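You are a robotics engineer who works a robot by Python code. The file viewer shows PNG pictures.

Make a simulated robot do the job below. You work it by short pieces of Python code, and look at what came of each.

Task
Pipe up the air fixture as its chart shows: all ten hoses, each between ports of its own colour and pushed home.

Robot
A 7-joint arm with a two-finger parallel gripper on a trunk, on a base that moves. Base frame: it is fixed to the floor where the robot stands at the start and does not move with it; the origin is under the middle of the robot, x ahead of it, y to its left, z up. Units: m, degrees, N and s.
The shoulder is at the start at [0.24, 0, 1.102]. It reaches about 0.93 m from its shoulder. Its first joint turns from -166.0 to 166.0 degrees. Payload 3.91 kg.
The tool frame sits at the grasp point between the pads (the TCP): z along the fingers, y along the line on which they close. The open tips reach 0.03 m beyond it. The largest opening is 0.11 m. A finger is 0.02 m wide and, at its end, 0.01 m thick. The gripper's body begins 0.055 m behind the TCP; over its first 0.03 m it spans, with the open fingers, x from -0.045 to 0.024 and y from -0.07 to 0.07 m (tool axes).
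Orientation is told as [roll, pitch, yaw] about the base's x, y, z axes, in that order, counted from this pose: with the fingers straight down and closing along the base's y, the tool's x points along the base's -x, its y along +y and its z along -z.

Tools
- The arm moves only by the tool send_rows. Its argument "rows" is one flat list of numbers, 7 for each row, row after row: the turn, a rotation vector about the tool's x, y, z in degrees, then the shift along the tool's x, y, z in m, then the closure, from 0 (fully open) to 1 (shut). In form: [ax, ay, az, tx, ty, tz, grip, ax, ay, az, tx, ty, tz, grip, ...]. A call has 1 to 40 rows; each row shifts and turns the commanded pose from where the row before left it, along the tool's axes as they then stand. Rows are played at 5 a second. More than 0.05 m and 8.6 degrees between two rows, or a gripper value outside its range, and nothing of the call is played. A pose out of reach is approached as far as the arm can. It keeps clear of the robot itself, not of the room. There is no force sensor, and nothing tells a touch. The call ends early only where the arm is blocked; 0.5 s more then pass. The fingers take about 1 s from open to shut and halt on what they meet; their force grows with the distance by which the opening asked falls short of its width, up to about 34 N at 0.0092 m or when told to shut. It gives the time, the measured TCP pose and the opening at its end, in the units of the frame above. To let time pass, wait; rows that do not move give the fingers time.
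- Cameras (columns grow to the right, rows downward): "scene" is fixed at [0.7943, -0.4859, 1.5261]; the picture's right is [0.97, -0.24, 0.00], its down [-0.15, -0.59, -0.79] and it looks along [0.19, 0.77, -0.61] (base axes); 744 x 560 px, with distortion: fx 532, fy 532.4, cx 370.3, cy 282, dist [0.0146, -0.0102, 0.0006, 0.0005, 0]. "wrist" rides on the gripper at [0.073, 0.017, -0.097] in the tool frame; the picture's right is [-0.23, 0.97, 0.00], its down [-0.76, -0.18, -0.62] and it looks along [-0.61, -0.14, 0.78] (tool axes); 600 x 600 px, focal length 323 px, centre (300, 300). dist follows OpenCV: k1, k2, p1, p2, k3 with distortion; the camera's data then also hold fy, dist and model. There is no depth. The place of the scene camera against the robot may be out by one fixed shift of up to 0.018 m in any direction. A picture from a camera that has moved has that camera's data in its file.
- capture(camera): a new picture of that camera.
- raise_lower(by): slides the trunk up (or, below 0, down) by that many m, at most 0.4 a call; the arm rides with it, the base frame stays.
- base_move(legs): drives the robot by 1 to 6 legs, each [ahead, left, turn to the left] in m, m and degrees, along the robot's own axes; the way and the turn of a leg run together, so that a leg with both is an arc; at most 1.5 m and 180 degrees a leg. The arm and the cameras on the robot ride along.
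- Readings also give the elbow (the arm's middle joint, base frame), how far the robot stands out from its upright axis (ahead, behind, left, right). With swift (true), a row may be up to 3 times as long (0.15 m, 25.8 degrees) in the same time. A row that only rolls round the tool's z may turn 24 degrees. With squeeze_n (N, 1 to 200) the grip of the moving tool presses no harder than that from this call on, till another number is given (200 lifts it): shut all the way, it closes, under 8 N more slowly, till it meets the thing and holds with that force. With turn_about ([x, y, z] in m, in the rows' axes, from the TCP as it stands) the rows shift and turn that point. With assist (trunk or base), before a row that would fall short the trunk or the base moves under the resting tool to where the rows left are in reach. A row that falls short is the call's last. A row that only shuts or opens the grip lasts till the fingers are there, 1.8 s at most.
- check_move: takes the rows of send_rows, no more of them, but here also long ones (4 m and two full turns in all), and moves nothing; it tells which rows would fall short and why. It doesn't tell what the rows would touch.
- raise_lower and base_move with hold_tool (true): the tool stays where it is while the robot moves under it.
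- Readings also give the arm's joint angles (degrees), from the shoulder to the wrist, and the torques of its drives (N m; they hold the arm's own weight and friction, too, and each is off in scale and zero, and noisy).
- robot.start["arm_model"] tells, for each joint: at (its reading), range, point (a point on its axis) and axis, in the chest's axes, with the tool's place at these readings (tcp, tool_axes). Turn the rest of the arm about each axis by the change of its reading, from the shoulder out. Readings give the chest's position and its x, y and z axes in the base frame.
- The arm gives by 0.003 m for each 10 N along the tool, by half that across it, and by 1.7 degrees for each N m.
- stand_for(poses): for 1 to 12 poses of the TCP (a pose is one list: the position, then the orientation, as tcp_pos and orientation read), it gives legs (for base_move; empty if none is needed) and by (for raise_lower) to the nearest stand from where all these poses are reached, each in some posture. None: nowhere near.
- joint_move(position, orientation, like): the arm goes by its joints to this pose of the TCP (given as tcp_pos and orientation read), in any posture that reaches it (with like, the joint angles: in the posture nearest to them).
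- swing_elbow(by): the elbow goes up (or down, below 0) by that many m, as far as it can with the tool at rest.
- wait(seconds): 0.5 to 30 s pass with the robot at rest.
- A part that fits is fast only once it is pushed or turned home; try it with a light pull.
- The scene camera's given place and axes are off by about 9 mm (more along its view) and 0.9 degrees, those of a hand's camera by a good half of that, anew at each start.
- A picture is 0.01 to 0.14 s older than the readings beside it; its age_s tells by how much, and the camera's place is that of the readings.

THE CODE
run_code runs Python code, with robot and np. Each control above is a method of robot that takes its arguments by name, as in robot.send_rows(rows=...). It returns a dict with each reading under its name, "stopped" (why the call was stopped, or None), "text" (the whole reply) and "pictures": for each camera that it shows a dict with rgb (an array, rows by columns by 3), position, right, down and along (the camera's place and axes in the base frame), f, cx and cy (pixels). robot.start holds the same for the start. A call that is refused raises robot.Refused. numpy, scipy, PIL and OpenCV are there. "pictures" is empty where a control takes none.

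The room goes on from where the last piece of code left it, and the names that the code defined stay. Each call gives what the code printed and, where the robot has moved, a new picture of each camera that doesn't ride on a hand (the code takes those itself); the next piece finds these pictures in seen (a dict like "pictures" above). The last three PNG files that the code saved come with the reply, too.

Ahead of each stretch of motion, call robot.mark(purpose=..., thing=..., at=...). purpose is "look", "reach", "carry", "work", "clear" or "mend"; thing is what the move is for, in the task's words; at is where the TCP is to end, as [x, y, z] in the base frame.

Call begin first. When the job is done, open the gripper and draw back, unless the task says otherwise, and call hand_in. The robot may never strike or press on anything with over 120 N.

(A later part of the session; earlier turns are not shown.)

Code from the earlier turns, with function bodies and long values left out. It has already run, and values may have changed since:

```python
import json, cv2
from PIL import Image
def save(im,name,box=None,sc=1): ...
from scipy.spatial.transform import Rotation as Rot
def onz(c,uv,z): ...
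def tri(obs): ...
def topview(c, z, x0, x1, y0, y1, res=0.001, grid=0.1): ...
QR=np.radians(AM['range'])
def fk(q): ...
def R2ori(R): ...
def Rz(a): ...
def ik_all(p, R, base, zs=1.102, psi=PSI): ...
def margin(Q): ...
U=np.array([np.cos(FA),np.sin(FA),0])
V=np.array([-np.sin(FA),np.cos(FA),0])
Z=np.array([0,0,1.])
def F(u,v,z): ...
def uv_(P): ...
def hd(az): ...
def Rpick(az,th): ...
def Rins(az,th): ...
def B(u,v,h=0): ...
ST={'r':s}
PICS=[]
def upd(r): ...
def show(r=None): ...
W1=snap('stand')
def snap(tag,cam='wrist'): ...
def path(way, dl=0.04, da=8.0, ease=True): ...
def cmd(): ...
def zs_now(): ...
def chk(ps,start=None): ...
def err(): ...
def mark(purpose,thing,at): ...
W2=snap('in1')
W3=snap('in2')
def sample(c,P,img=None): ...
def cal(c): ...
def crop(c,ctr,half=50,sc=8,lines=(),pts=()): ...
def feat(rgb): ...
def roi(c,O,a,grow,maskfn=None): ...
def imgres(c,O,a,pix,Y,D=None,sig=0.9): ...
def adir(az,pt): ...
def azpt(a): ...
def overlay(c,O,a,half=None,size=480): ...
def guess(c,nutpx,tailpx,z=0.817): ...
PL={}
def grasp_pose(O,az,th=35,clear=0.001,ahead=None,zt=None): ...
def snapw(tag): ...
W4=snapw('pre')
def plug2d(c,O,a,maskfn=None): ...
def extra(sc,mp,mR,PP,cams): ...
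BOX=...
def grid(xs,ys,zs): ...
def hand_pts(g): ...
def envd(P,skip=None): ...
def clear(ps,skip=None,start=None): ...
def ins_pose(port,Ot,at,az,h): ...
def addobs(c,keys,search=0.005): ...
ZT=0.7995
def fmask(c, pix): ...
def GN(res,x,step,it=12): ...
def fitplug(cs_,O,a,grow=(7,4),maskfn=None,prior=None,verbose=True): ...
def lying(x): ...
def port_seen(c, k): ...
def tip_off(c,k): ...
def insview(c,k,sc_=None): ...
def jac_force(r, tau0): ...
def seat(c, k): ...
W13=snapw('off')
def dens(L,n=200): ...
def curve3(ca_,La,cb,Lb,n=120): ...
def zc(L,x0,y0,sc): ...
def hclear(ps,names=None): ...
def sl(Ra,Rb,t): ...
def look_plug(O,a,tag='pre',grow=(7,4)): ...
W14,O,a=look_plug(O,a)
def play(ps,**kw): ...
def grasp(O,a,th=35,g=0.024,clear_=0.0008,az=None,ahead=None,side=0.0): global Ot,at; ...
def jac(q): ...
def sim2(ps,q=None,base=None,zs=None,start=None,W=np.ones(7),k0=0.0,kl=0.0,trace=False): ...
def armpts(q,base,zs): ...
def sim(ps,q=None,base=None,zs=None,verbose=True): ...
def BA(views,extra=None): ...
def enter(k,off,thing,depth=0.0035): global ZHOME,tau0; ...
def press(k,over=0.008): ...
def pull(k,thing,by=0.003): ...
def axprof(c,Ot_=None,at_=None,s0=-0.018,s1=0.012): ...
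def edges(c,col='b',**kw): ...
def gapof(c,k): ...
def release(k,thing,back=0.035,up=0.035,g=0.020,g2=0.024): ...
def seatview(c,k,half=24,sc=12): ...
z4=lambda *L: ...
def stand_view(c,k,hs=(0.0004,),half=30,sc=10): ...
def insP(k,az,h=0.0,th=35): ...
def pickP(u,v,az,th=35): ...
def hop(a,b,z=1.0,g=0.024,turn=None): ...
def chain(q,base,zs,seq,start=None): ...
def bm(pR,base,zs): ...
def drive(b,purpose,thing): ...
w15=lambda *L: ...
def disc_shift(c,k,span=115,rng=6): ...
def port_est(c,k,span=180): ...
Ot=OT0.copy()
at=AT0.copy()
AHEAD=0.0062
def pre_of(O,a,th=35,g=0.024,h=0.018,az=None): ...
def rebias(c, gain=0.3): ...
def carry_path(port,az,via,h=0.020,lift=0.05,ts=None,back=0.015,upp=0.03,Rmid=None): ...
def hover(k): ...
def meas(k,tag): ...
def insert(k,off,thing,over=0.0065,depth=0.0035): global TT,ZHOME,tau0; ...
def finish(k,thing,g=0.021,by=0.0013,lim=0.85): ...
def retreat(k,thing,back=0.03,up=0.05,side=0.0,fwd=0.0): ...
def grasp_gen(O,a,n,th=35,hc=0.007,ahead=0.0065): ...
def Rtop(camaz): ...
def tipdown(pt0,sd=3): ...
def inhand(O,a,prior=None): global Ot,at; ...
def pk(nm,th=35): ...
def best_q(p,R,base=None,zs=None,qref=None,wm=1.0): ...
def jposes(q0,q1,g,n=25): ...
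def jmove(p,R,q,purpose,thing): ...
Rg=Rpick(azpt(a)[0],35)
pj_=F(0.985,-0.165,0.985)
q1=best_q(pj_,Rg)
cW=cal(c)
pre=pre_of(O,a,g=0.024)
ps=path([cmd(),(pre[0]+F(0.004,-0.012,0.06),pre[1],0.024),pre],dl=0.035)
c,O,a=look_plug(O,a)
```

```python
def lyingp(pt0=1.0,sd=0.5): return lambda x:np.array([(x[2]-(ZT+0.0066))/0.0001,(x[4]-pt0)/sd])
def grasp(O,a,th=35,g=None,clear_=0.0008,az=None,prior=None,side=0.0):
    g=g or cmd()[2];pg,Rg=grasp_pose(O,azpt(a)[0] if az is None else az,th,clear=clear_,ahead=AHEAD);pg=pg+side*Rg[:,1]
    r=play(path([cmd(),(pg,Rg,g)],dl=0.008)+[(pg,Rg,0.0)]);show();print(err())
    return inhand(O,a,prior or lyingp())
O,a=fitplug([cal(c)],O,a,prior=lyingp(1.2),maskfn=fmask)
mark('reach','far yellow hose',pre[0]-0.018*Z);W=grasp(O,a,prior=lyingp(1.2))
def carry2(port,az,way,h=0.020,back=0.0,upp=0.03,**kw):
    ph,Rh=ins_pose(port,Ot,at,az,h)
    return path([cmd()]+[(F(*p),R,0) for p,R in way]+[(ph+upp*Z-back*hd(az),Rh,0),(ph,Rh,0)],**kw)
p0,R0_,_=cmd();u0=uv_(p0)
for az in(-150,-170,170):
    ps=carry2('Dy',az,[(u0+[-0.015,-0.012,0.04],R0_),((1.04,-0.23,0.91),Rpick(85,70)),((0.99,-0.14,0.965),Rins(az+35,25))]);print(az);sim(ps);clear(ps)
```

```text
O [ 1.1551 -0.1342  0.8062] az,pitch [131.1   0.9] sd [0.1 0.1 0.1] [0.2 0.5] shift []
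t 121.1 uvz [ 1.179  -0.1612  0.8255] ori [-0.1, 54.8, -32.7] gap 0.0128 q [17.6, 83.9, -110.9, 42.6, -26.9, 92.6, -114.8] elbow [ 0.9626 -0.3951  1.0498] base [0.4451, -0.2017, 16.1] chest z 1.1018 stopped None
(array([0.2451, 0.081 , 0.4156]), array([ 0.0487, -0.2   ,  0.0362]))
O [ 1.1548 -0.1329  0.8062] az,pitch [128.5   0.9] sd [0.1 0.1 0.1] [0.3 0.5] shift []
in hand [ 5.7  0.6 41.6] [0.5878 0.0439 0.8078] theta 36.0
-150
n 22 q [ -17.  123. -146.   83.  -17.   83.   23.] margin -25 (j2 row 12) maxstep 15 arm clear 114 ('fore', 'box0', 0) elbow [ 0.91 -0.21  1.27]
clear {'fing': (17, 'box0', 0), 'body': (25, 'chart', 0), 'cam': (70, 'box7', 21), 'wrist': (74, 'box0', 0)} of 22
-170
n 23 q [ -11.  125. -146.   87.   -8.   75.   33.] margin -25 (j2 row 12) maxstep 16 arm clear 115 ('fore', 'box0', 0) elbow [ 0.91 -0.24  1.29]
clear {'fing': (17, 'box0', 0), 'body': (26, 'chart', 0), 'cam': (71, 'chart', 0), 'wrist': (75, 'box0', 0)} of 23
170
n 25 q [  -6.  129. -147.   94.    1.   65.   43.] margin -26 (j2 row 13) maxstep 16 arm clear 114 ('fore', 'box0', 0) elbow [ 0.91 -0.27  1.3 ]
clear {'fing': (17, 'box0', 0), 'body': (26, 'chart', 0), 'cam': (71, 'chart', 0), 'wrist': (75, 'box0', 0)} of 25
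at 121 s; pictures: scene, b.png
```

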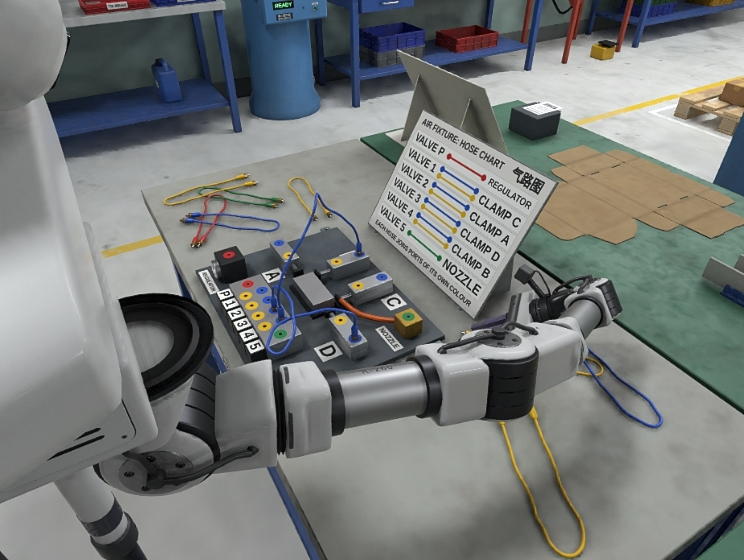

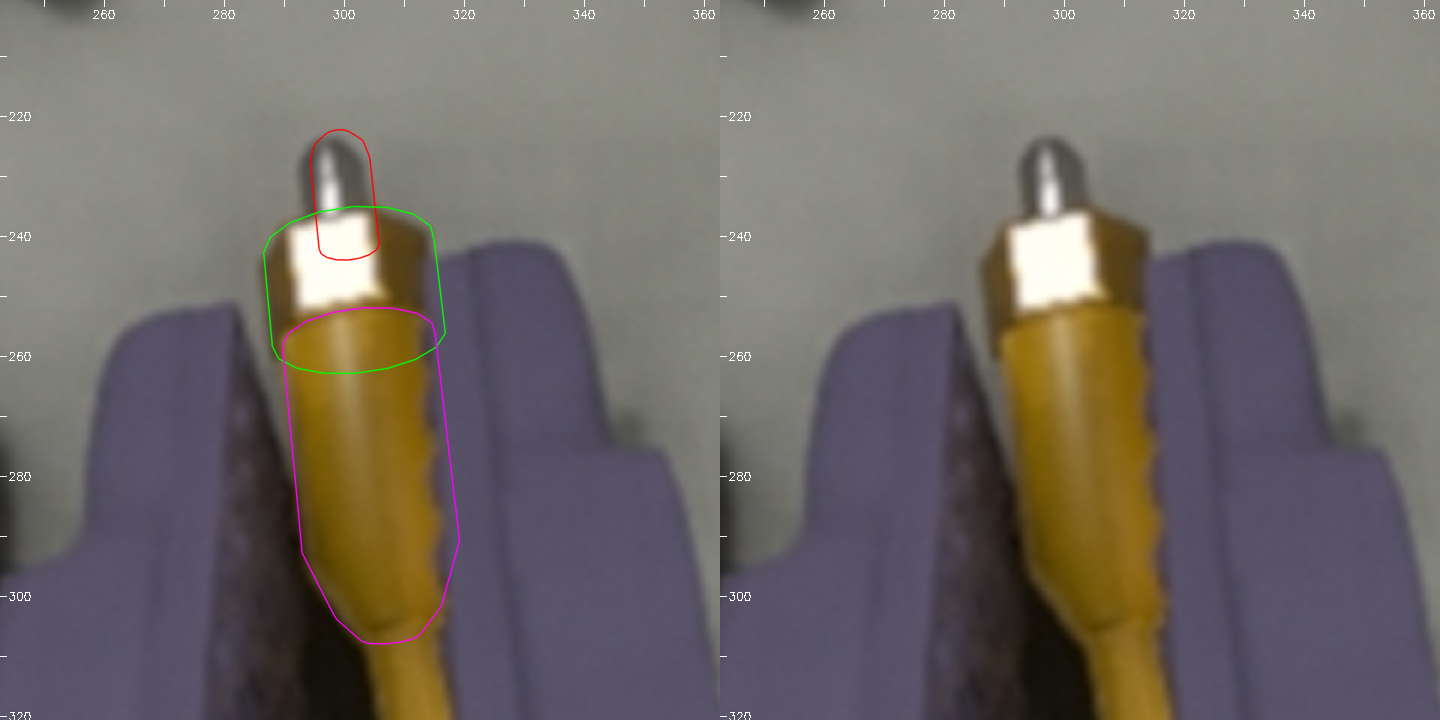

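```python
def tidy():
    global Ot,at
    Ot=Ot.copy();Ot[1]=-0.0001;at=at.copy();at[1]=0.003;at/=np.linalg.norm(at)
tidy()
def sim2(ps,q=None,base=None,zs=None,**kw):
    q=np.radians(np.array(ST['r']['joint angles'] if q is None else q,float));base=base or ST['r']['robot x, y, heading'];zs=zs or zs_now()
    Rb=Rz(np.radians(base[2]));C=np.array([base[0],base[1],zs])+Rb@[0.14,0,0];out=[];SIM['short']=0
    for p,R,g in ps:
        pt=Rb.T@(p-C);Rt=Rb.T@R
        for it in range(9):
            p1,R1,J=jac(q);e=np.r_[pt-p1,Rot.from_matrix(Rt@R1.T).as_rotvec()]*(1/(5-it) if it<4 else 1);Jm=J.copy()
            for rep in range(2):
                dq=Jm.T@np.linalg.solve(Jm@Jm.T+1e-5*np.eye(6),e);bad=((q>=QR[:,1]-1e-6)&(dq>0))|((q<=QR[:,0]+1e-6)&(dq<0))
                if not bad.any(): break
                Jm[:,bad]=0
            q=np.clip(q+np.clip(dq,-.2,.2),QR[:,0],QR[:,1])
        p1,R1,_=jac(q);SIM['short']=max(SIM['short'],np.linalg.norm(pt-p1)+0.2*Rot.from_matrix(Rt@R1.T).magnitude());out.append(np.degrees(q))
    if SIM['short']>0.002: print('SHORT',round(SIM['short'],3),end=' ')
    return np.array(out)
SIM={}
for az,way in[(-150,[((1.05,-0.21,0.90),Rpick(100,55)),((0.995,-0.13,0.95),Rpick(55,95))]),(-150,[((1.05,-0.21,0.90),Rpick(85,40)),((0.995,-0.13,0.945),Rpick(40,75))]),(180,[((1.05,-0.21,0.90),Rpick(80,40)),((0.995,-0.13,0.945),Rpick(25,75))]),(-110,[((1.05,-0.21,0.90),Rpick(100,50)),((0.995,-0.13,0.945),Rpick(75,85))]),(10,[((1.05,-0.21,0.90),Rpick(135,55)),((0.995,-0.13,0.945),Rpick(160,90))])]:
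    ps=carry2('Dy',az,[(u0+[-0.015,-0.012,0.04],R0_)]+way);print(az);sim(ps);clear(ps);print(chk(ps))
```

```text
-150
n 21 q [  -4.  109. -118.   83.  -40.   92.   41.] margin 0 (j2 row 7) maxstep 23 arm clear 114 ('fore', 'box0', 0) elbow [ 0.95 -0.27  1.2 ]
clear {'fing': (17, 'box0', 0), 'body': (26, 'chart', 0), 'cam': (70, 'box7', 20), 'wrist': (75, 'box0', 0)} of 21
every row is in reach
-150
n 23 q [  -2.  106. -114.   83.  -44.   95.   44.] margin 0 (j2 row 11) maxstep 71 arm clear 115 ('fore', 'box0', 0) elbow [ 0.96 -0.28  1.19]
clear {'fing': (18, 'box0', 0), 'body': (26, 'chart', 0), 'cam': (70, 'box7', 22), 'wrist': (75, 'box0', 0)} of 23
every row is in reach
180
SHORT 0.013 n 26 q [  11.  100. -104.   90.  -45.   86.   71.] margin 0 (j2 row 10) maxstep 72 arm clear 114 ('fore', 'box0', 0) elbow [ 0.97 -0.35  1.15]
clear {'fing': (17, 'box0', 0), 'body': (26, 'chart', 0), 'cam': (71, 'chart', 0), 'wrist': (74, 'box0', 0)} of 26
every row is in reach
-110
n 19 q [ -13.  112. -121.   86.  -53.   98.   14.] margin 0 (j2 row 7) maxstep 26 arm clear 114 ('fore', 'box0', 0) elbow [ 0.94 -0.21  1.22]
clear {'fing': (17, 'box0', 0), 'body': (25, 'chart', 0), 'cam': (68, 'Bb', 18), 'wrist': (74, 'box0', 0)} of 19
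every row is in reach
10
n 18 q [   5.  121. -111.  135. -115.   73.  -53.] margin 0 (j2 row 13) maxstep 15 arm clear 114 ('fore', 'box0', 0) elbow [ 0.93 -0.32  1.27]
clear {'fing': (17, 'box0', 0), 'body': (26, 'chart', 0), 'cam': (68, '4b', 17), 'wrist': (75, 'box0', 0)} of 18
every row is in reach
at 121 s; pictures: scene
```

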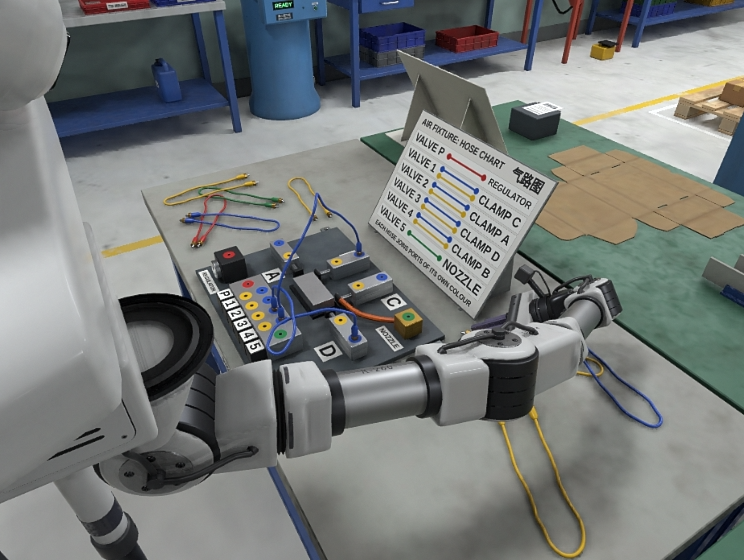

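```python
def q_swing(dz):
    p,R,_=cmd();Q,EL=ik_all(p,R,ST['r']['robot x, y, heading'],zs_now(),np.radians(np.arange(-180,180,1.)));q=np.array(ST['r']['joint angles'])
    m=np.linalg.norm(Q-q,axis=1)<90;Q=Q[m];EL=EL[m];i=np.argmin(abs(EL[:,2]-ST['r']['elbow'][2]-dz)*1000+np.linalg.norm(Q-q,axis=1)*0.1);return Q[i]
for az,way in[(-150,[((1.05,-0.21,0.90),Rpick(100,55)),((0.995,-0.13,0.95),Rpick(55,95))]),(-150,[((1.06,-0.19,0.91),Rpick(110,70)),((1.0,-0.12,0.95),Rpick(65,105))])]:
    ps=carry2('Dy',az,[(u0+[-0.015,-0.012,0.04],R0_)]+way)
    for dz in(0,-0.03,-0.05,-0.07): print(dz,end=' ');sim(ps,q_swing(dz))
```

```text
0 n 21 q [  -4.  109. -118.   83.  -40.   92.   41.] margin 0 (j2 row 13) maxstep 23 arm clear 114 ('fore', 'box0', 0) elbow [ 0.95 -0.27  1.2 ]
-0.03 n 21 q [  -4.  109. -118.   83.  -40.   92.   41.] margin 0 (j2 row 10) maxstep 17 arm clear 114 ('fore', 'box0', 0) elbow [ 0.95 -0.27  1.2 ]
-0.05 n 21 q [   1.   99. -105.   83.  -52.  101.   49.] margin 13 (j6 row 19) maxstep 17 arm clear 114 ('fore', 'box0', 0) elbow [ 0.97 -0.29  1.15]
-0.07 n 21 q [  2.  83. -87.  83. -67. 114.  57.] margin 0 (j6 row 18) maxstep 17 arm clear 78 ('upper', 'box0', 4) elbow [ 0.97 -0.3   1.06]
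0 n 21 q [  -5.  111. -121.   83.  -38.   91.   40.] margin 0 (j2 row 12) maxstep 16 arm clear 114 ('fore', 'box0', 0) elbow [ 0.95 -0.26  1.21]
-0.03 n 21 q [  -5.  111. -121.   83.  -38.   91.   40.] margin 0 (j2 row 12) maxstep 16 arm clear 114 ('fore', 'box0', 0) elbow [ 0.95 -0.26  1.21]
-0.05 n 21 q [   0.  100. -106.   83.  -51.  100.   48.] margin 13 (j6 row 18) maxstep 16 arm clear 114 ('fore', 'box0', 0) elbow [ 0.97 -0.29  1.15]
-0.07 n 21 q [  2.  85. -89.  83. -66. 113.  56.] margin 0 (j6 row 17) maxstep 16 arm clear 96 ('elbow', 'box0', 0) elbow [ 0.97 -0.3   1.07]
at 121 s; pictures: none, as the robot has not moved
```

```python
ps=carry2('Dy',-150,[(u0+[-0.015,-0.012,0.04],R0_),((1.05,-0.205,0.905),Rpick(110,70)),((1.0,-0.115,0.95),Rpick(65,105))],back=0.012,dl=0.032);sim(ps);clear(ps);t=chk(ps);print(t)
if t.startswith('every'):
    mark('carry','yellow hose to clamp D',ps[-1][0]);r=play(ps);show();c,o=hover('Dy')
```

```text
n 22 q [  -5.  111. -121.   83.  -38.   91.   40.] margin 0 (j2 row 13) maxstep 16 arm clear 110 ('fore', 'box0', 0) elbow [ 0.95 -0.26  1.21]
clear {'fing': (13, 'box0', 0), 'body': (25, 'chart', 0), 'cam': (68, 'chart', 0), 'wrist': (71, 'box0', 0)} of 22
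every row is in reach
t 126.0 uvz [ 0.9604 -0.0101  0.9041] ori [-0.3, -35.8, -133.4] gap 0.0128 q [-1.2, 104.8, -112.2, 83.4, -45.6, 95.5, 44.9] elbow [ 0.9614 -0.2788  1.1804] base [0.4451, -0.2017, 16.1] chest z 1.1015 stopped None
port Dy shift px [0.3 0.2] contrast 87 est-map [-0.  -0.1  0.1]
tip-port [-0.5  0.2  9.6] tilt [0.1 0.1]
at 126 s; pictures: scene, a.png
```

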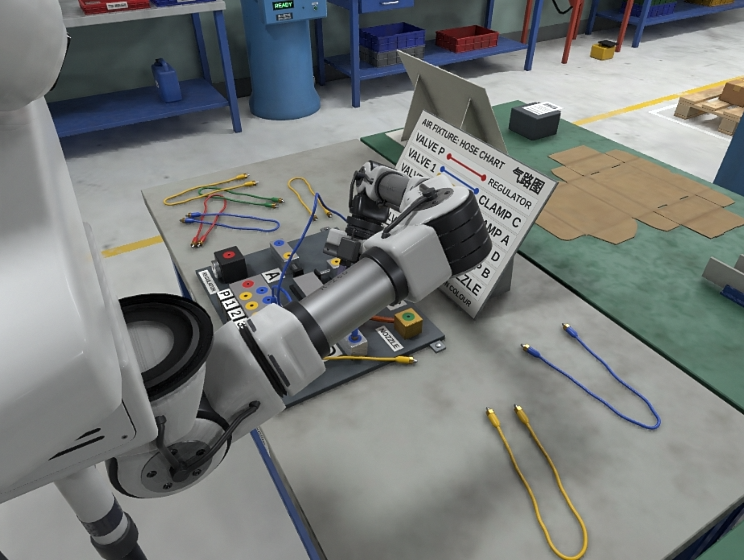

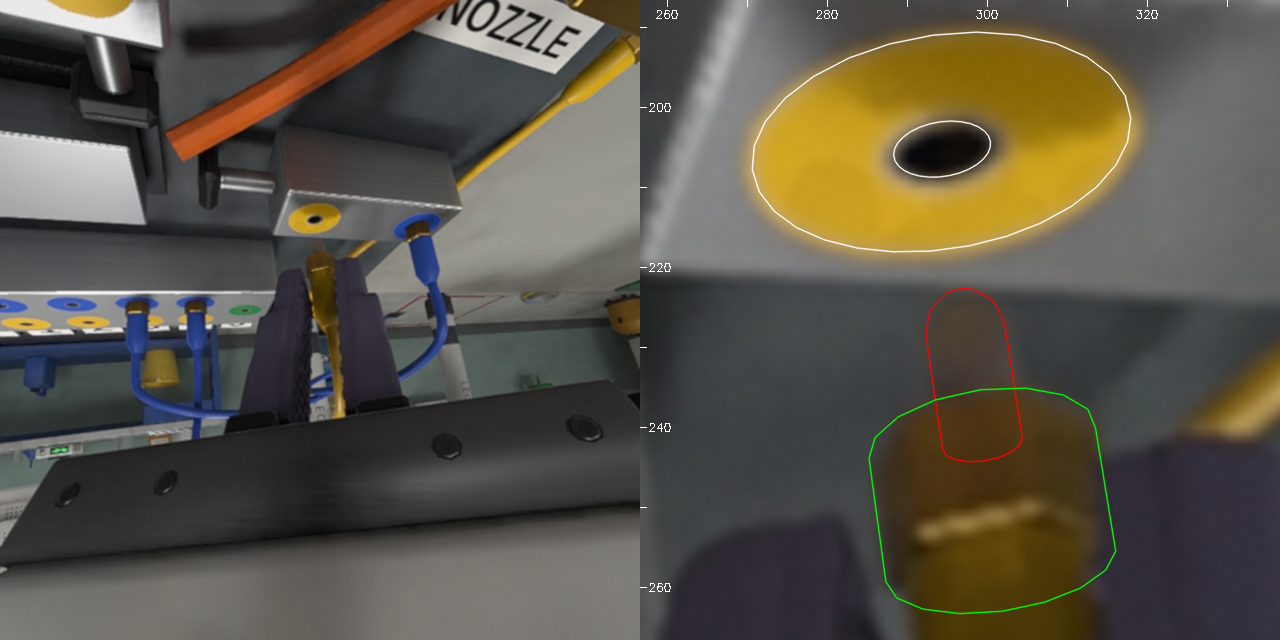

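```python
o=o+0.0004*Z
ok=insert('Dy',o,'yellow hose into clamp D',over=0.007)
c=PICS[-1];ss,I=axprof(c);print(np.c_[ss*1000,I][::8].round(0))
```

```text
enter err [0.7 1.3 2. ] force [-0.4  0.4  2.5] seat 7.5 edges [1.0, -0.3] GAP 7.15 fingers 0.0128
press err [0.1 0.3 6.5] force [-0.3 -0.2 13.6] seat -0.6 edges [0.8, 2.8] GAP -2.4 fingers 0.0128
[[-18.  81.  57.   3.]
 [-17.  81.  58.   3.]
 [-16.  83.  59.   3.]
 [-16.  86.  61.   3.]
 [-15.  89.  63.   3.]
 [-14.  91.  65.   3.]
 [-13.  92.  66.   3.]
 [-12.  94.  67.   3.]
 [-12.  99.  71.   5.]
 [-11. 100.  72.   5.]
 [-10.  98.  71.   6.]
 [ -9.  91.  64.   6.]
 [ -8. 116.  89.  35.]
 [ -8. 112.  86.  40.]
 [ -7.  58.  37.   4.]
 [ -6.  52.  34.   7.]
 [ -5.  49.  32.   7.]
 [ -4.  46.  30.   6.]
 [ -4.  45.  30.   6.]
 [ -3.  45.  30.   7.]
 [ -2.  46.  31.   5.]
 [ -1.  51.  33.   0.]
 [ -0.  89.  66.   7.]
 [  0. 110.  81.   5.]
 [  1. 117.  87.   9.]
 [  2. 117.  90.  33.]
 [  3.  89.  73.  47.]
 [  4.  75.  67.  56.]
 [  4.  78.  73.  64.]
 [  5.  87.  82.  74.]
 [  6. 110. 106. 100.]
 [  7. 133. 129. 125.]
 [  8. 138. 132. 129.]
 [  8. 114. 104. 101.]
 [  9.  89.  75.  72.]
 [ 10.  86.  70.  66.]
 [ 11.  85.  70.  66.]
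 [ 12.  85.  70.  65.]]
at 129 s; pictures: scene, a.png
```

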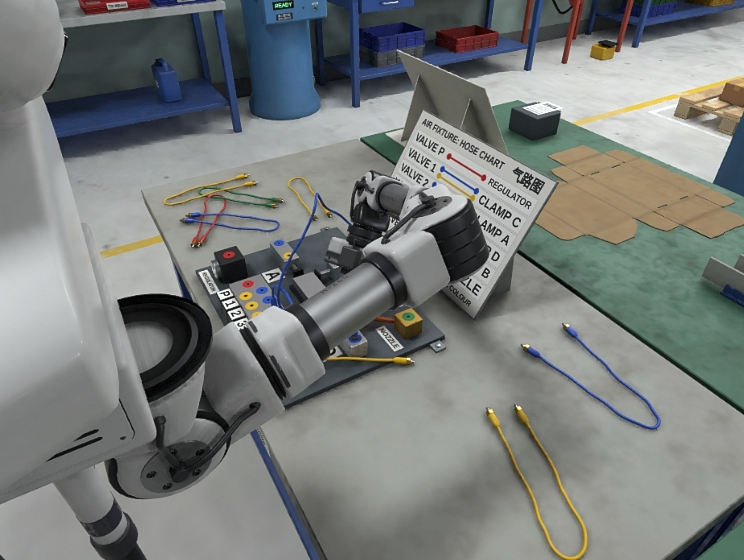

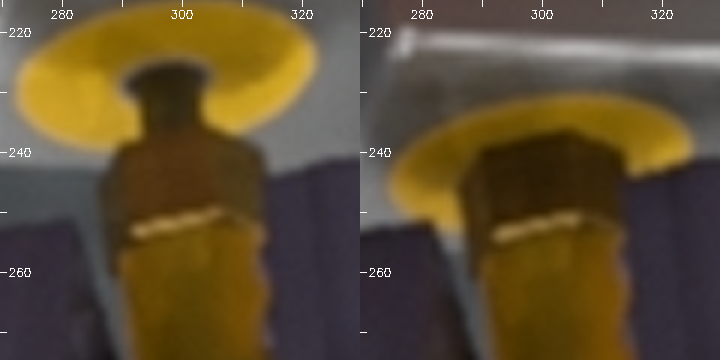

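```python
from scipy.ndimage import gaussian_filter1d as gf
def edges(c,col='b',**kw):
    ss,I=axprof(c,**kw);S_=I.sum(1)+15
    f={'b':(I[:,0]-I[:,2])/S_,'y':-np.log(I[:,1]+10),'r':(I[:,1]-I[:,0])/S_,'g':(I[:,0]-I[:,1])/S_}[col]
    d=gf(f,4,order=1);m=(ss>-0.014)&(ss<-0.005);m2=(ss>-0.005)&(ss<0.0022)
    e1=ss[m][np.argmax(d[m])]*1000+8;e2=ss[m2][np.argmin(d[m2])]*1000
    if col=='y': e1-=1.2;e2-=0.4
    return round(e1,1),round(e2,1)
print(edges(c,'y'));ST['press']=(ST['press'][0],ST['press'][0]-np.mean(edges(c,'y')),ST['press'][2]);print(ST['press'])
if finish('Dy','yellow hose at clamp D',by=0.002):
    Image.fromarray(np.hstack(TT)).save('b.png');c,s_=retreat('Dy','yellow hose at clamp D',back=0.05,up=0.05,fwd=0.0)
```

```text
(np.float64(-0.4), np.float64(-1.1))
(np.float64(-0.6), np.float64(0.15000000000000002), np.float64(13.6))
pull err [-0.   0.2 -1.7] force [-3.1  1.1 -3.2] seat -0.7 edges [-0.7, -1.4] GAP 0.35 fingers 0.0128
open err [ 0.6 -0.3 -0.1] force [0.2 0.2 0.6] seat 0.8 edges [0.9, 0.2] GAP 0.25 fingers 0.0214
n 5 q [  -4.  109. -109.   74.  -42.  105.   43.] margin 10 (j6 row 4) maxstep 3 arm clear 158 ('fore', 'Bb', 0) elbow [ 0.95 -0.26  1.21]
clear {'fing': (17, 'box5', 0), 'body': (76, 'box7', 0), 'cam': (62, 'box7', 0), 'wrist': (117, 'box7', 0)} of 5
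t 132.3 uvz [0.9859 0.0044 0.9773] ori [-0.5, -35.9, -133.3] gap 0.0214 q [-3.7, 109.0, -109.5, 74.9, -41.8, 103.9, 42.5] elbow [ 0.9544 -0.2632  1.2084] base [0.4451, -0.2017, 16.1] chest z 1.1018 stopped None
at 132 s; pictures: scene, b.png, a.png
```

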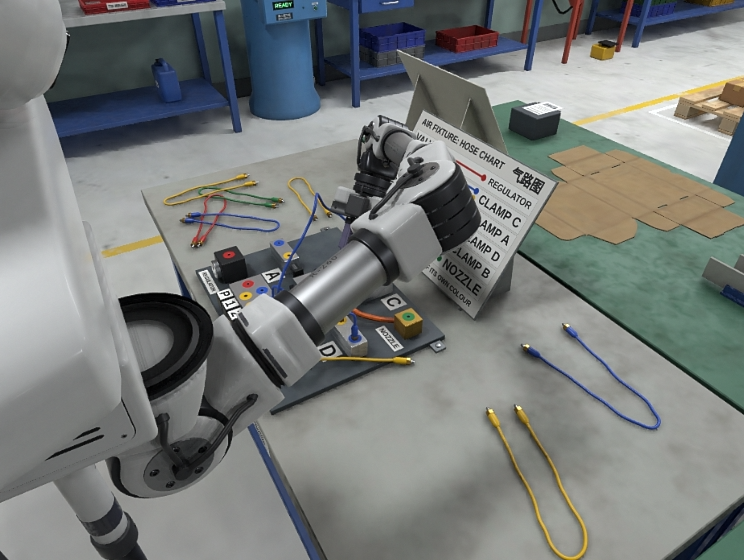

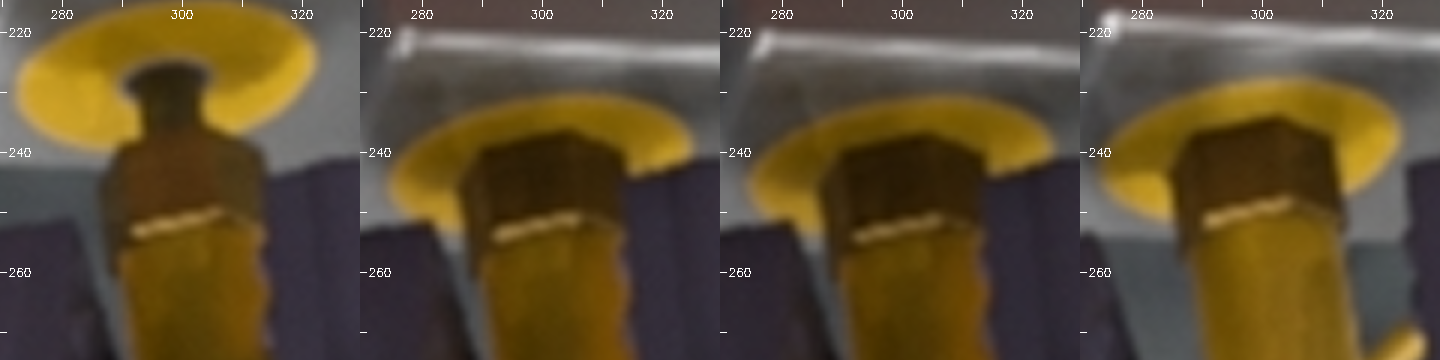

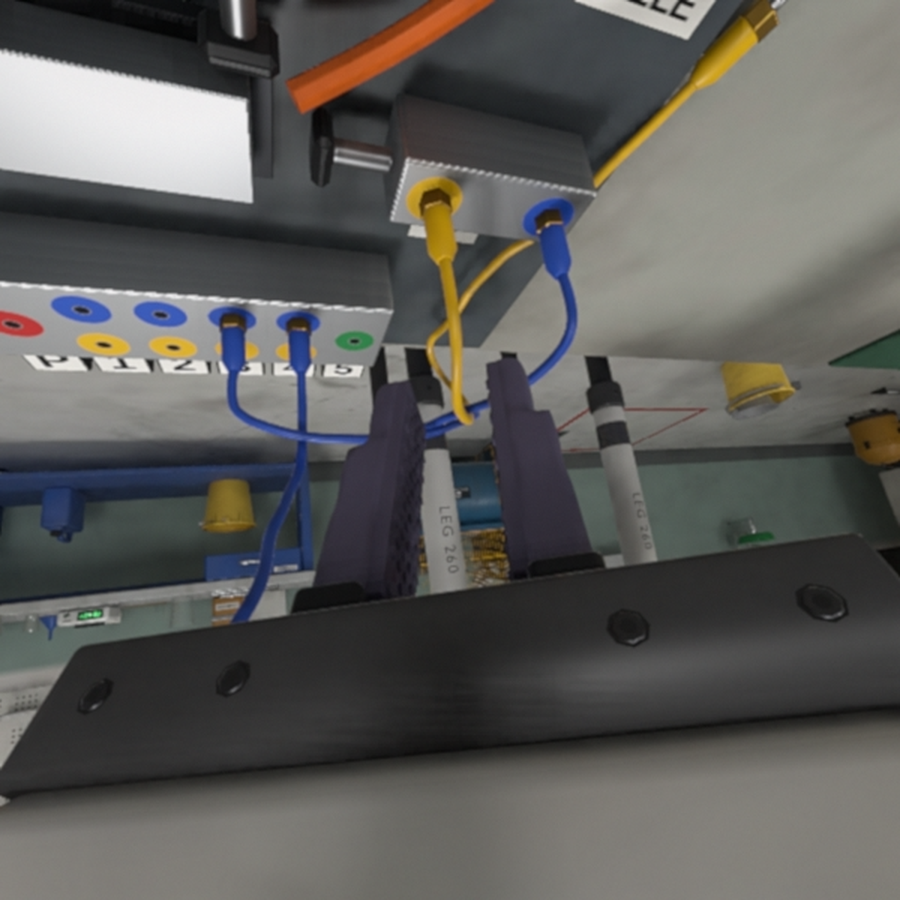

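```python
cS=cal(s_);cW=cal(c)
n,e=tri([(cS,(409.5,361.3)),(cW,w15((762,20))[0])]);t,e2=tri([(cS,(393,360)),(cW,w15((695,84))[0])]);print(uv_(n),e,uv_(t),e2)
a=(n-t)/np.linalg.norm(n-t);O=n+0.004*a;print(azpt(a))
O,a=fitplug([cS,cW],O,a);PL['f']=(O,a)
save(np.hstack([overlay(cS,O,a),overlay(cW,O,a),crop(s_,(370,350),60,4)]),'a.png');print('tip',uv_(O+0.01*a))
for th in(35,45,55):
    pg,Rg,n=grasp_gen(O,a,Z,th,hc=0.005);print(th,uv_(pg),uv_(Rg[:,2]),bm((pg,Rg),ST['r']['robot x, y, heading'],1.10));clear([(pg,Rg,0.022)])
```

```text
[ 1.0194 -0.1421  0.8081] [array([-0.9,  0.1]), array([ 3.2, -2. ])] [ 0.9935 -0.1294  0.8137] [array([-0.2, -0. ]), array([ 0.4, -0.3])]
(np.float64(-26.166795563837265), np.float64(-10.91229274737673))
O [ 1.0217 -0.1402  0.8075] az,pitch [-20.4  -8.8] sd [0.3 0.5 0.5] [0.5 0.5] shift [ 0.4  0.4 -0.7  0.6]
tip [ 1.031  -0.1437  0.806 ]
35 [ 0.991  -0.1288  0.8326] [ 0.6767 -0.2519 -0.6918] 16
clear {'fing': (-6, 'box1', 0), 'body': (-3, 'Db', 0), 'cam': (84, 'Db', 0), 'wrist': (37, 'Db', 0)} of 1
45 [ 0.9933 -0.1297  0.8351] [ 0.5538 -0.2062 -0.8067] 17
clear {'fing': (-5, 'box1', 0), 'body': (0, 'Db', 0), 'cam': (99, 'Db', 0), 'wrist': (41, 'Db', 0)} of 1
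55 [ 0.9963 -0.1308  0.8367] [ 0.4141 -0.1542 -0.8971] 19
clear {'fing': (-5, 'box1', 0), 'body': (1, 'Db', 0), 'cam': (115, 'Db', 0), 'wrist': (50, 'Db', 0)} of 1
at 132 s; pictures: a.png
```

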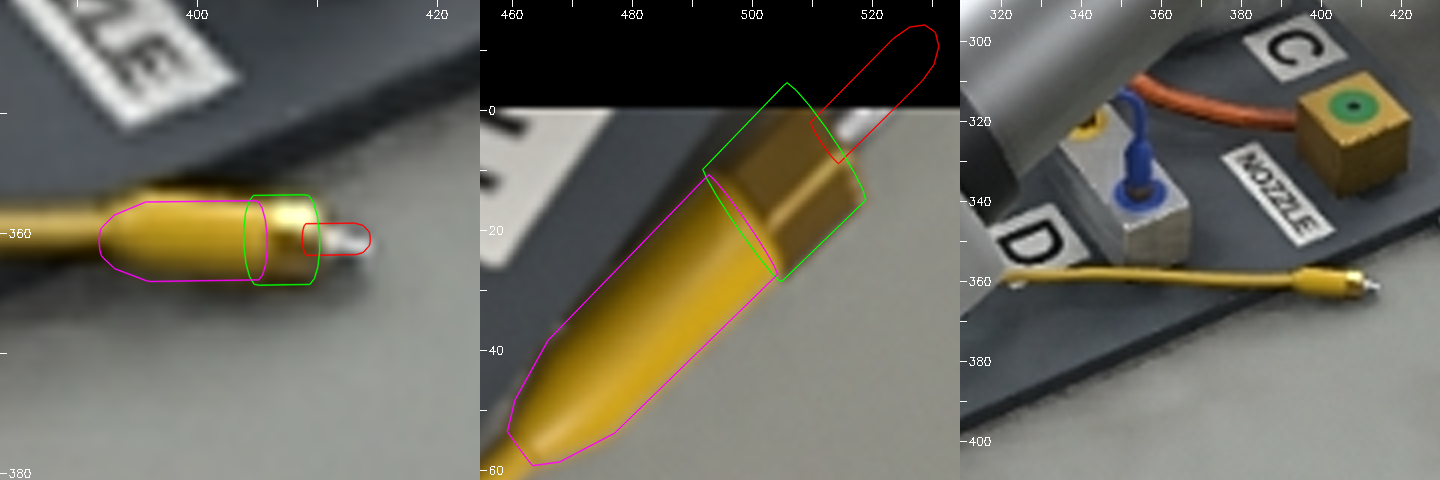

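```python
from scipy.ndimage import map_coordinates
def height_by_match(ca_,cb,uv0,half=0.02,zs=np.arange(0.803,0.818,0.0005)):
    g=np.arange(-half,half,0.0005);X,Y=np.meshgrid(g,g);out=[]
    for z in zs:
        P=F(uv0[0],uv0[1],z)+X[...,None]*U+Y[...,None]*V;A=sample(ca_,P).mean(-1);Bm=sample(cb,P).mean(-1);out.append(np.corrcoef(A.ravel(),Bm.ravel())[0,1])
    return zs[np.argmax(out)].round(4),np.max(out).round(3)
for a_,b_ in((W1,W14),(W1,W4),(W2,W13),(W3,W13),(W1,W13)): print(height_by_match(cal(a_),cal(b_),(1.005,-0.085),0.018))
o=topview(cal(W14),0.8105,0.95,1.15,0.08,0.28,0.0003,0.05)
cc=cal(W14)
for px in((160,405),(200,320),(240,215)):print(uv_(onz(cc,px,0.8105)))
save(crop(W14,(200,300),120,4),'a.png')
```

```text
(np.float64(0.814), np.float64(0.927))
(np.float64(0.8135), np.float64(0.991))
(np.float64(0.8115), np.float64(0.962))
(np.float64(0.812), np.float64(0.952))
(np.float64(0.811), np.float64(0.952))
[ 0.961  -0.1171  0.8105]
[ 1.0064 -0.1211  0.8105]
[ 1.0684 -0.1213  0.8105]
at 132 s; pictures: a.png
```

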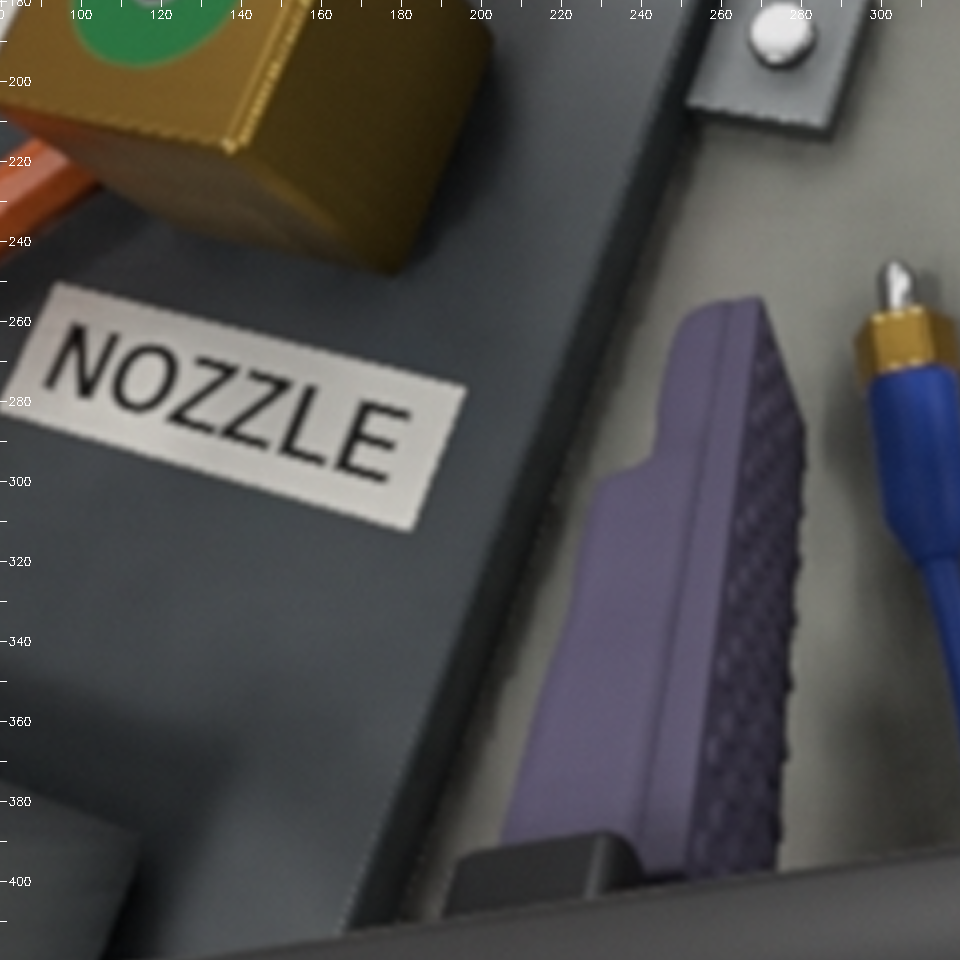

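```python
BOX[1]=(0.757,1.115,-0.1235,0.327,0.8115)
def corner_pose(u,v,z,az,th):
    R=Rpick(az,th);return F(u,v,z)-R@np.array([-0.0096,0,0.0295]),R
O,a=PL['f'];T_=uv_(O-0.028*a);print(T_)
cage=corner_pose(T_[0],T_[1],0.8132,-8,78)+(0.0215,)
pre=(cage[0]+0.014*Z,cage[1],0.0215)
p0,R0_,g0=cmd()
ps=path([cmd(),(F(1.01,-0.09,0.975),sl(R0_,pre[1],.5),0.0215),(pre[0]+F(0.004,-0.004,0.05),sl(R0_,pre[1],.97),0.0215),pre],dl=0.035);q_,m,cl=sim(ps);clear(ps);t=chk(ps);print(t)
sw=path([pre,cage],dl=0.008)+path([cage,corner_pose(T_[0],T_[1]-0.022,0.8132,-2,72)+(0.0215,),corner_pose(T_[0]+0.002,T_[1]-0.065,0.8025,12,42)+(0.0215,)],dl=0.012,da=6);sim(sw,q_);clear(sw)
if t.startswith('every'):
    mark('reach','free end of yellow hose',pre[0]);play(ps);show()
    c=snapw('pre');O,a=fitplug([cal(c)],O,a,prior=lambda x:np.array([(x[2]-0.8068)/0.0003,(x[4]+10)/1]),maskfn=fmask)
    save(np.hstack([cv2.resize(c['rgb'],(720,720),interpolation=cv2.INTER_CUBIC),overlay(cal(c),O,a,half=60,size=720)]),'a.png')
```

```text
[ 0.9958 -0.1306  0.8118]
n 10 q [  23.  120. -116.  124.  -90.   55.  105.] margin 0 (j2 row 5) maxstep 12 arm clear 138 ('fore', 'Db', 9) elbow [ 0.92 -0.42  1.27]
clear {'fing': (16, 'box1', 9), 'body': (30, 'Db', 9), 'cam': (123, 'box8', 9), 'wrist': (88, 'Db', 9)} of 10
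every row is in reach
SHORT 0.011 n 11 q [  32.  113. -132.  146. -164.   71.  130.] margin 0 (j5 row 10) maxstep 10 arm clear 124 ('fore', 'Db', 1) elbow [ 0.91 -0.48  1.22]
clear {'fing': (1, 'box0', 10), 'body': (10, 'Db', 4), 'cam': (110, 'box8', 1), 'wrist': (74, 'Db', 2)} of 11
t 134.8 uvz [ 0.9985 -0.1312  0.8588] ori [-0.1, 12.0, -171.5] gap 0.0214 q [30.4, 102.2, -104.0, 124.6, -99.9, 74.0, 103.7] elbow [ 0.9319 -0.4695  1.1707] base [0.4451, -0.2018, 16.1] chest z 1.1027 stopped None
O [ 1.0224 -0.1408  0.807 ] az,pitch [-26.  -12.2] sd [0.1 0.1 0.3] [0.2 0.3] shift []
at 135 s; pictures: scene, a.png
```

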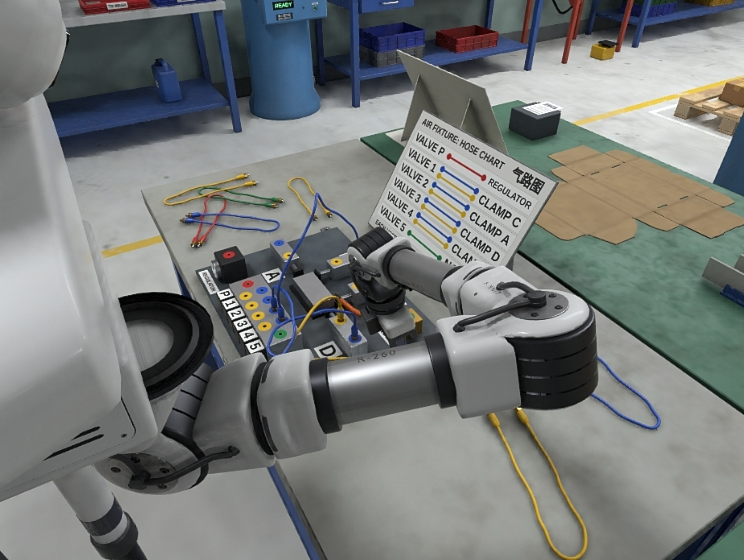

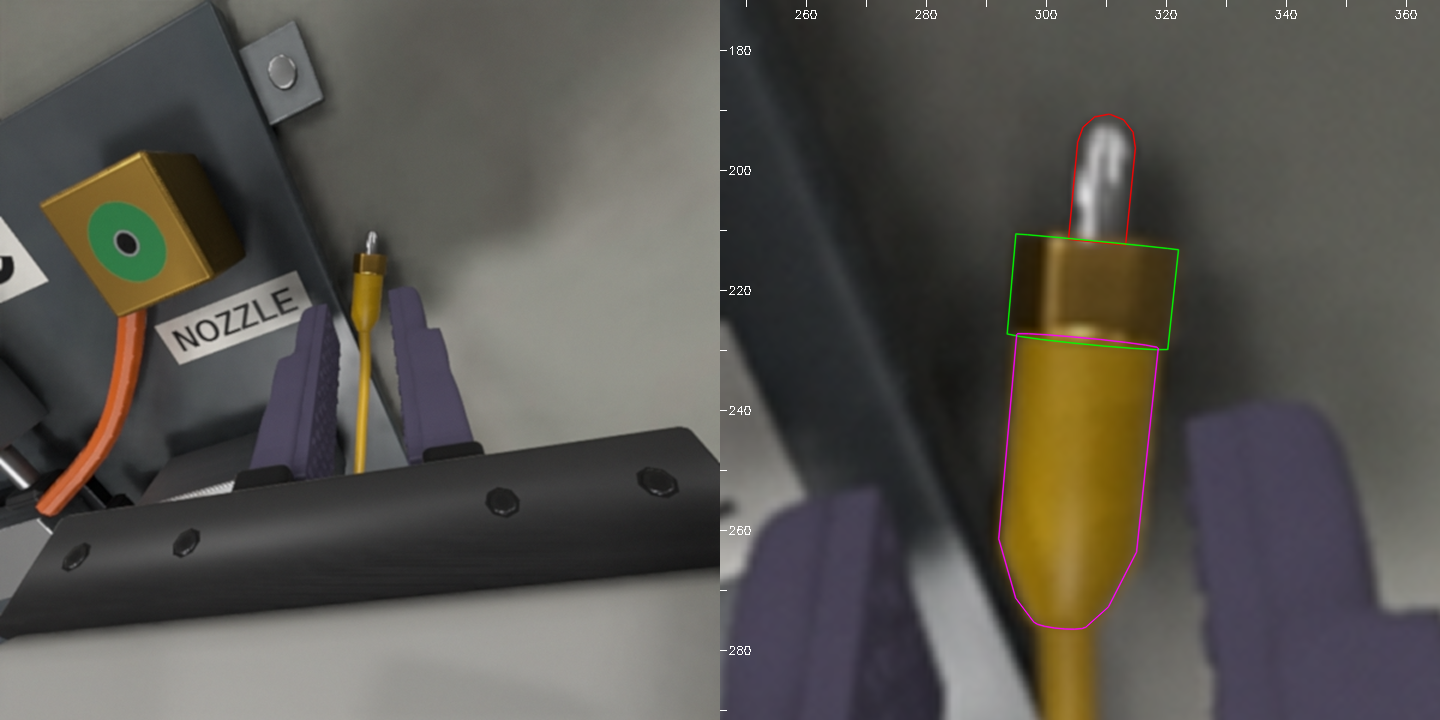

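```python
T_=uv_(O-0.027*a);print(T_)
cage=corner_pose(T_[0],T_[1],0.8132,-10,78)+(0.0215,)
def sweep(az,th,dv=0.06,du=0.008): return path([cmd(),cage],dl=0.008)+path([cage,corner_pose(T_[0]+0.002,T_[1]-0.022,0.8132,-4,72)+(0.0215,),corner_pose(T_[0]+du,T_[1]-dv,0.8025,az,th)+(0.0215,)],dl=0.012,da=6)
for az,th in((10,45),(0,45),(0,50),(10,52)):
    sw=sweep(az,th);print(az,th);q_,m,cl=sim(sw);clear(sw);print(chk(sw))
    for az2 in(0,-20):
        e=insP('3y',az2,0.02,th);ps=path([sw[-1],(sw[-1][0]+0.06*Z,sw[-1][1],0),(F(0.88,-0.12,1.02),sl(sw[-1][1],e[1],.5),0),(e[0]+0.04*Z-0.02*hd(az2),e[1],0),e+(0,)]);sim(ps,q_);print(chk(sw+ps))
```

```text
[ 0.9986 -0.1292  0.8127]
10 45
n 10 q [  40.  101. -122.  144. -157.   74.  114.] margin 3 (j4 row 9) maxstep 10 arm clear 124 ('fore', 'Db', 1) elbow [ 0.9  -0.53  1.15]
clear {'fing': (1, 'box0', 9), 'body': (13, 'Db', 4), 'cam': (111, 'box8', 1), 'wrist': (74, 'Db', 3)} of 10
every row is in reach
SHORT 0.037 n 26 q [ -25.  103. -106.  126. -112.  109.  -31.] margin 0 (j4 row 1) maxstep 11 arm clear 149 ('fore', 'box0', 0) elbow [ 0.92 -0.14  1.17]
would fall short: row 12, 13, 14, 15, 16, 17, 18, 19, 21 (row 12: joint 4 at its end (1 is at the shoulder); short by 0.018 m and 0.0 degrees; another posture of the arm reaches the last pose; with assist the robot looks for a place from which the rows are in reach)
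SHORT 0.023 n 25 q [ -32.  109. -111.  115.  -95.  106.  -18.] margin 0 (j4 row 1) maxstep 11 arm clear 148 ('fore', 'box0', 0) elbow [ 0.89 -0.11  1.21]
would fall short: row 12, 13, 14, 15, 16, 17, 18 (row 12: joint 4 at its end (1 is at the shoulder); short by 0.016 m and 0.0 degrees; another posture of the arm reaches the last pose; with assist the robot looks for a place from which the rows are in reach)
0 45
n 10 q [  34.  101. -122.  142. -151.   83.  124.] margin 4 (j4 row 9) maxstep 9 arm clear 123 ('fore', 'Db', 7) elbow [ 0.92 -0.49  1.16]
clear {'fing': (1, 'box0', 9), 'body': (13, 'Db', 5), 'cam': (111, 'box8', 1), 'wrist': (74, 'Db', 3)} of 10
every row is in reach
SHORT 0.031 n 27 q [ -25.  104. -106.  126. -111.  108.  -31.] margin 0 (j4 row 2) maxstep 9 arm clear 137 ('fore', 'Db', 0) elbow [ 0.92 -0.14  1.18]
would fall short: row 13, 14, 15, 16, 17, 18, 19 (row 13: joint 4 at its end (1 is at the shoulder); short by 0.02 m and 2.0 degrees; another posture of the arm reaches the last pose; with assist the robot looks for a place from which the rows are in reach)
SHORT 0.015 n 25 q [ -33.  110. -113.  115.  -93.  105.  -18.] margin 0 (j4 row 2) maxstep 9 arm clear 137 ('fore', 'Db', 0) elbow [ 0.88 -0.11  1.21]
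would fall short: row 13, 14, 15, 16, 17 (row 13: joint 4 at its end (1 is at the shoulder); short by 0.02 m and 2.0 degrees; another posture of the arm reaches the last pose; with assist the robot looks for a place from which the rows are in reach)
0 50
n 9 q [  35.  102. -119.  141. -144.   79.  120.] margin 5 (j4 row 8) maxstep 9 arm clear 124 ('fore', 'Db', 1) elbow [ 0.92 -0.5   1.16]
clear {'fing': (1, 'box0', 8), 'body': (14, 'Db', 5), 'cam': (111, 'box8', 1), 'wrist': (74, 'Db', 3)} of 9
every row is in reach
SHORT 0.014 n 27 q [ -32.  113. -115.  126. -107.  102.  -25.] margin 0 (j4 row 4) maxstep 8 arm clear 138 ('fore', 'Db', 0) elbow [ 0.88 -0.11  1.23]
would fall short: row 14, 15, 17 (row 14: joint 4 at its end (1 is at the shoulder); short by 0.019 m and 7.0 degrees; another posture of the arm reaches the last pose; with assist the robot looks for a place from which the rows are in reach)
n 25 q [ -36.  109. -115.  114.  -95.  109.  -16.] margin 0 (j2 row 6) maxstep 9 arm clear 138 ('fore', 'Db', 0) elbow [ 0.87 -0.09  1.21]
every row is in reach
10 52
n 9 q [  41.  103. -118.  142. -146.   69.  108.] margin 5 (j4 row 8) maxstep 10 arm clear 124 ('fore', 'Db', 1) elbow [ 0.9  -0.53  1.17]
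clear {'fing': (1, 'box0', 8), 'body': (14, 'Db', 4), 'cam': (111, 'box8', 1), 'wrist': (74, 'Db', 3)} of 9
every row is in reach
SHORT 0.013 n 26 q [ -34.  113. -117.  126. -107.  103.  -24.] margin 0 (j4 row 3) maxstep 9 arm clear 153 ('fore', 'Db', 0) elbow [ 0.88 -0.11  1.23]
would fall short: row 13, 14, 16 (row 13: joint 4 at its end (1 is at the shoulder); short by 0.01 m and 3.0 degrees; another posture of the arm reaches the last pose; with assist the robot looks for a place from which the rows are in reach)
n 25 q [ -37.  109. -116.  113.  -95.  110.  -15.] margin 0 (j2 row 5) maxstep 10 arm clear 153 ('fore', 'Db', 0) elbow [ 0.87 -0.09  1.21]
every row is in reach
at 135 s; pictures: scene
```

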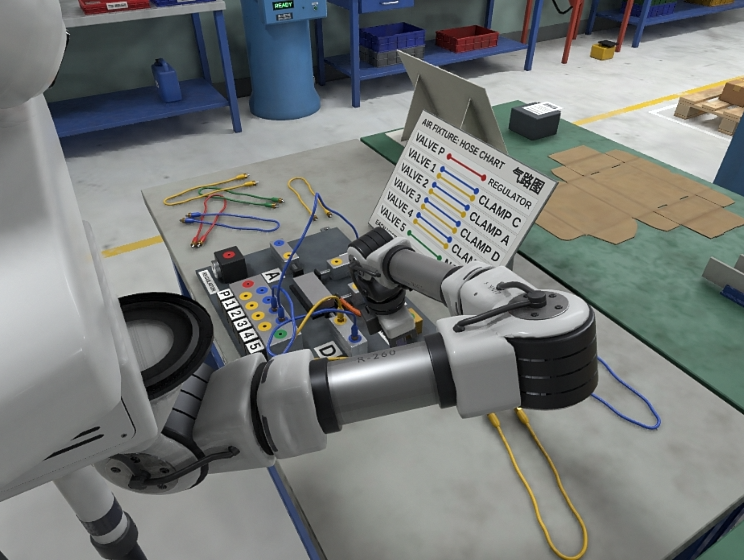

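```python
sw=sweep(2,45);mark('reach','free end of yellow hose',sw[-1][0]);play(sw);show()
c=snapw('swept');s_=snap('swept','scene');save(c['rgb'],'a.png',None,1.5);save(crop(c,(303,260),60,6),'b.png')
```

```text
t 137.3 uvz [ 0.9925 -0.1908  0.83  ] ori [-0.1, 44.7, -161.9] gap 0.0214 q [34.8, 101.8, -122.3, 142.9, -152.4, 81.2, 122.2] elbow [ 0.9199 -0.4997  1.1588] base [0.4451, -0.2017, 16.1] chest z 1.1025 stopped None
at 137 s; pictures: scene, a.png, b.png
```

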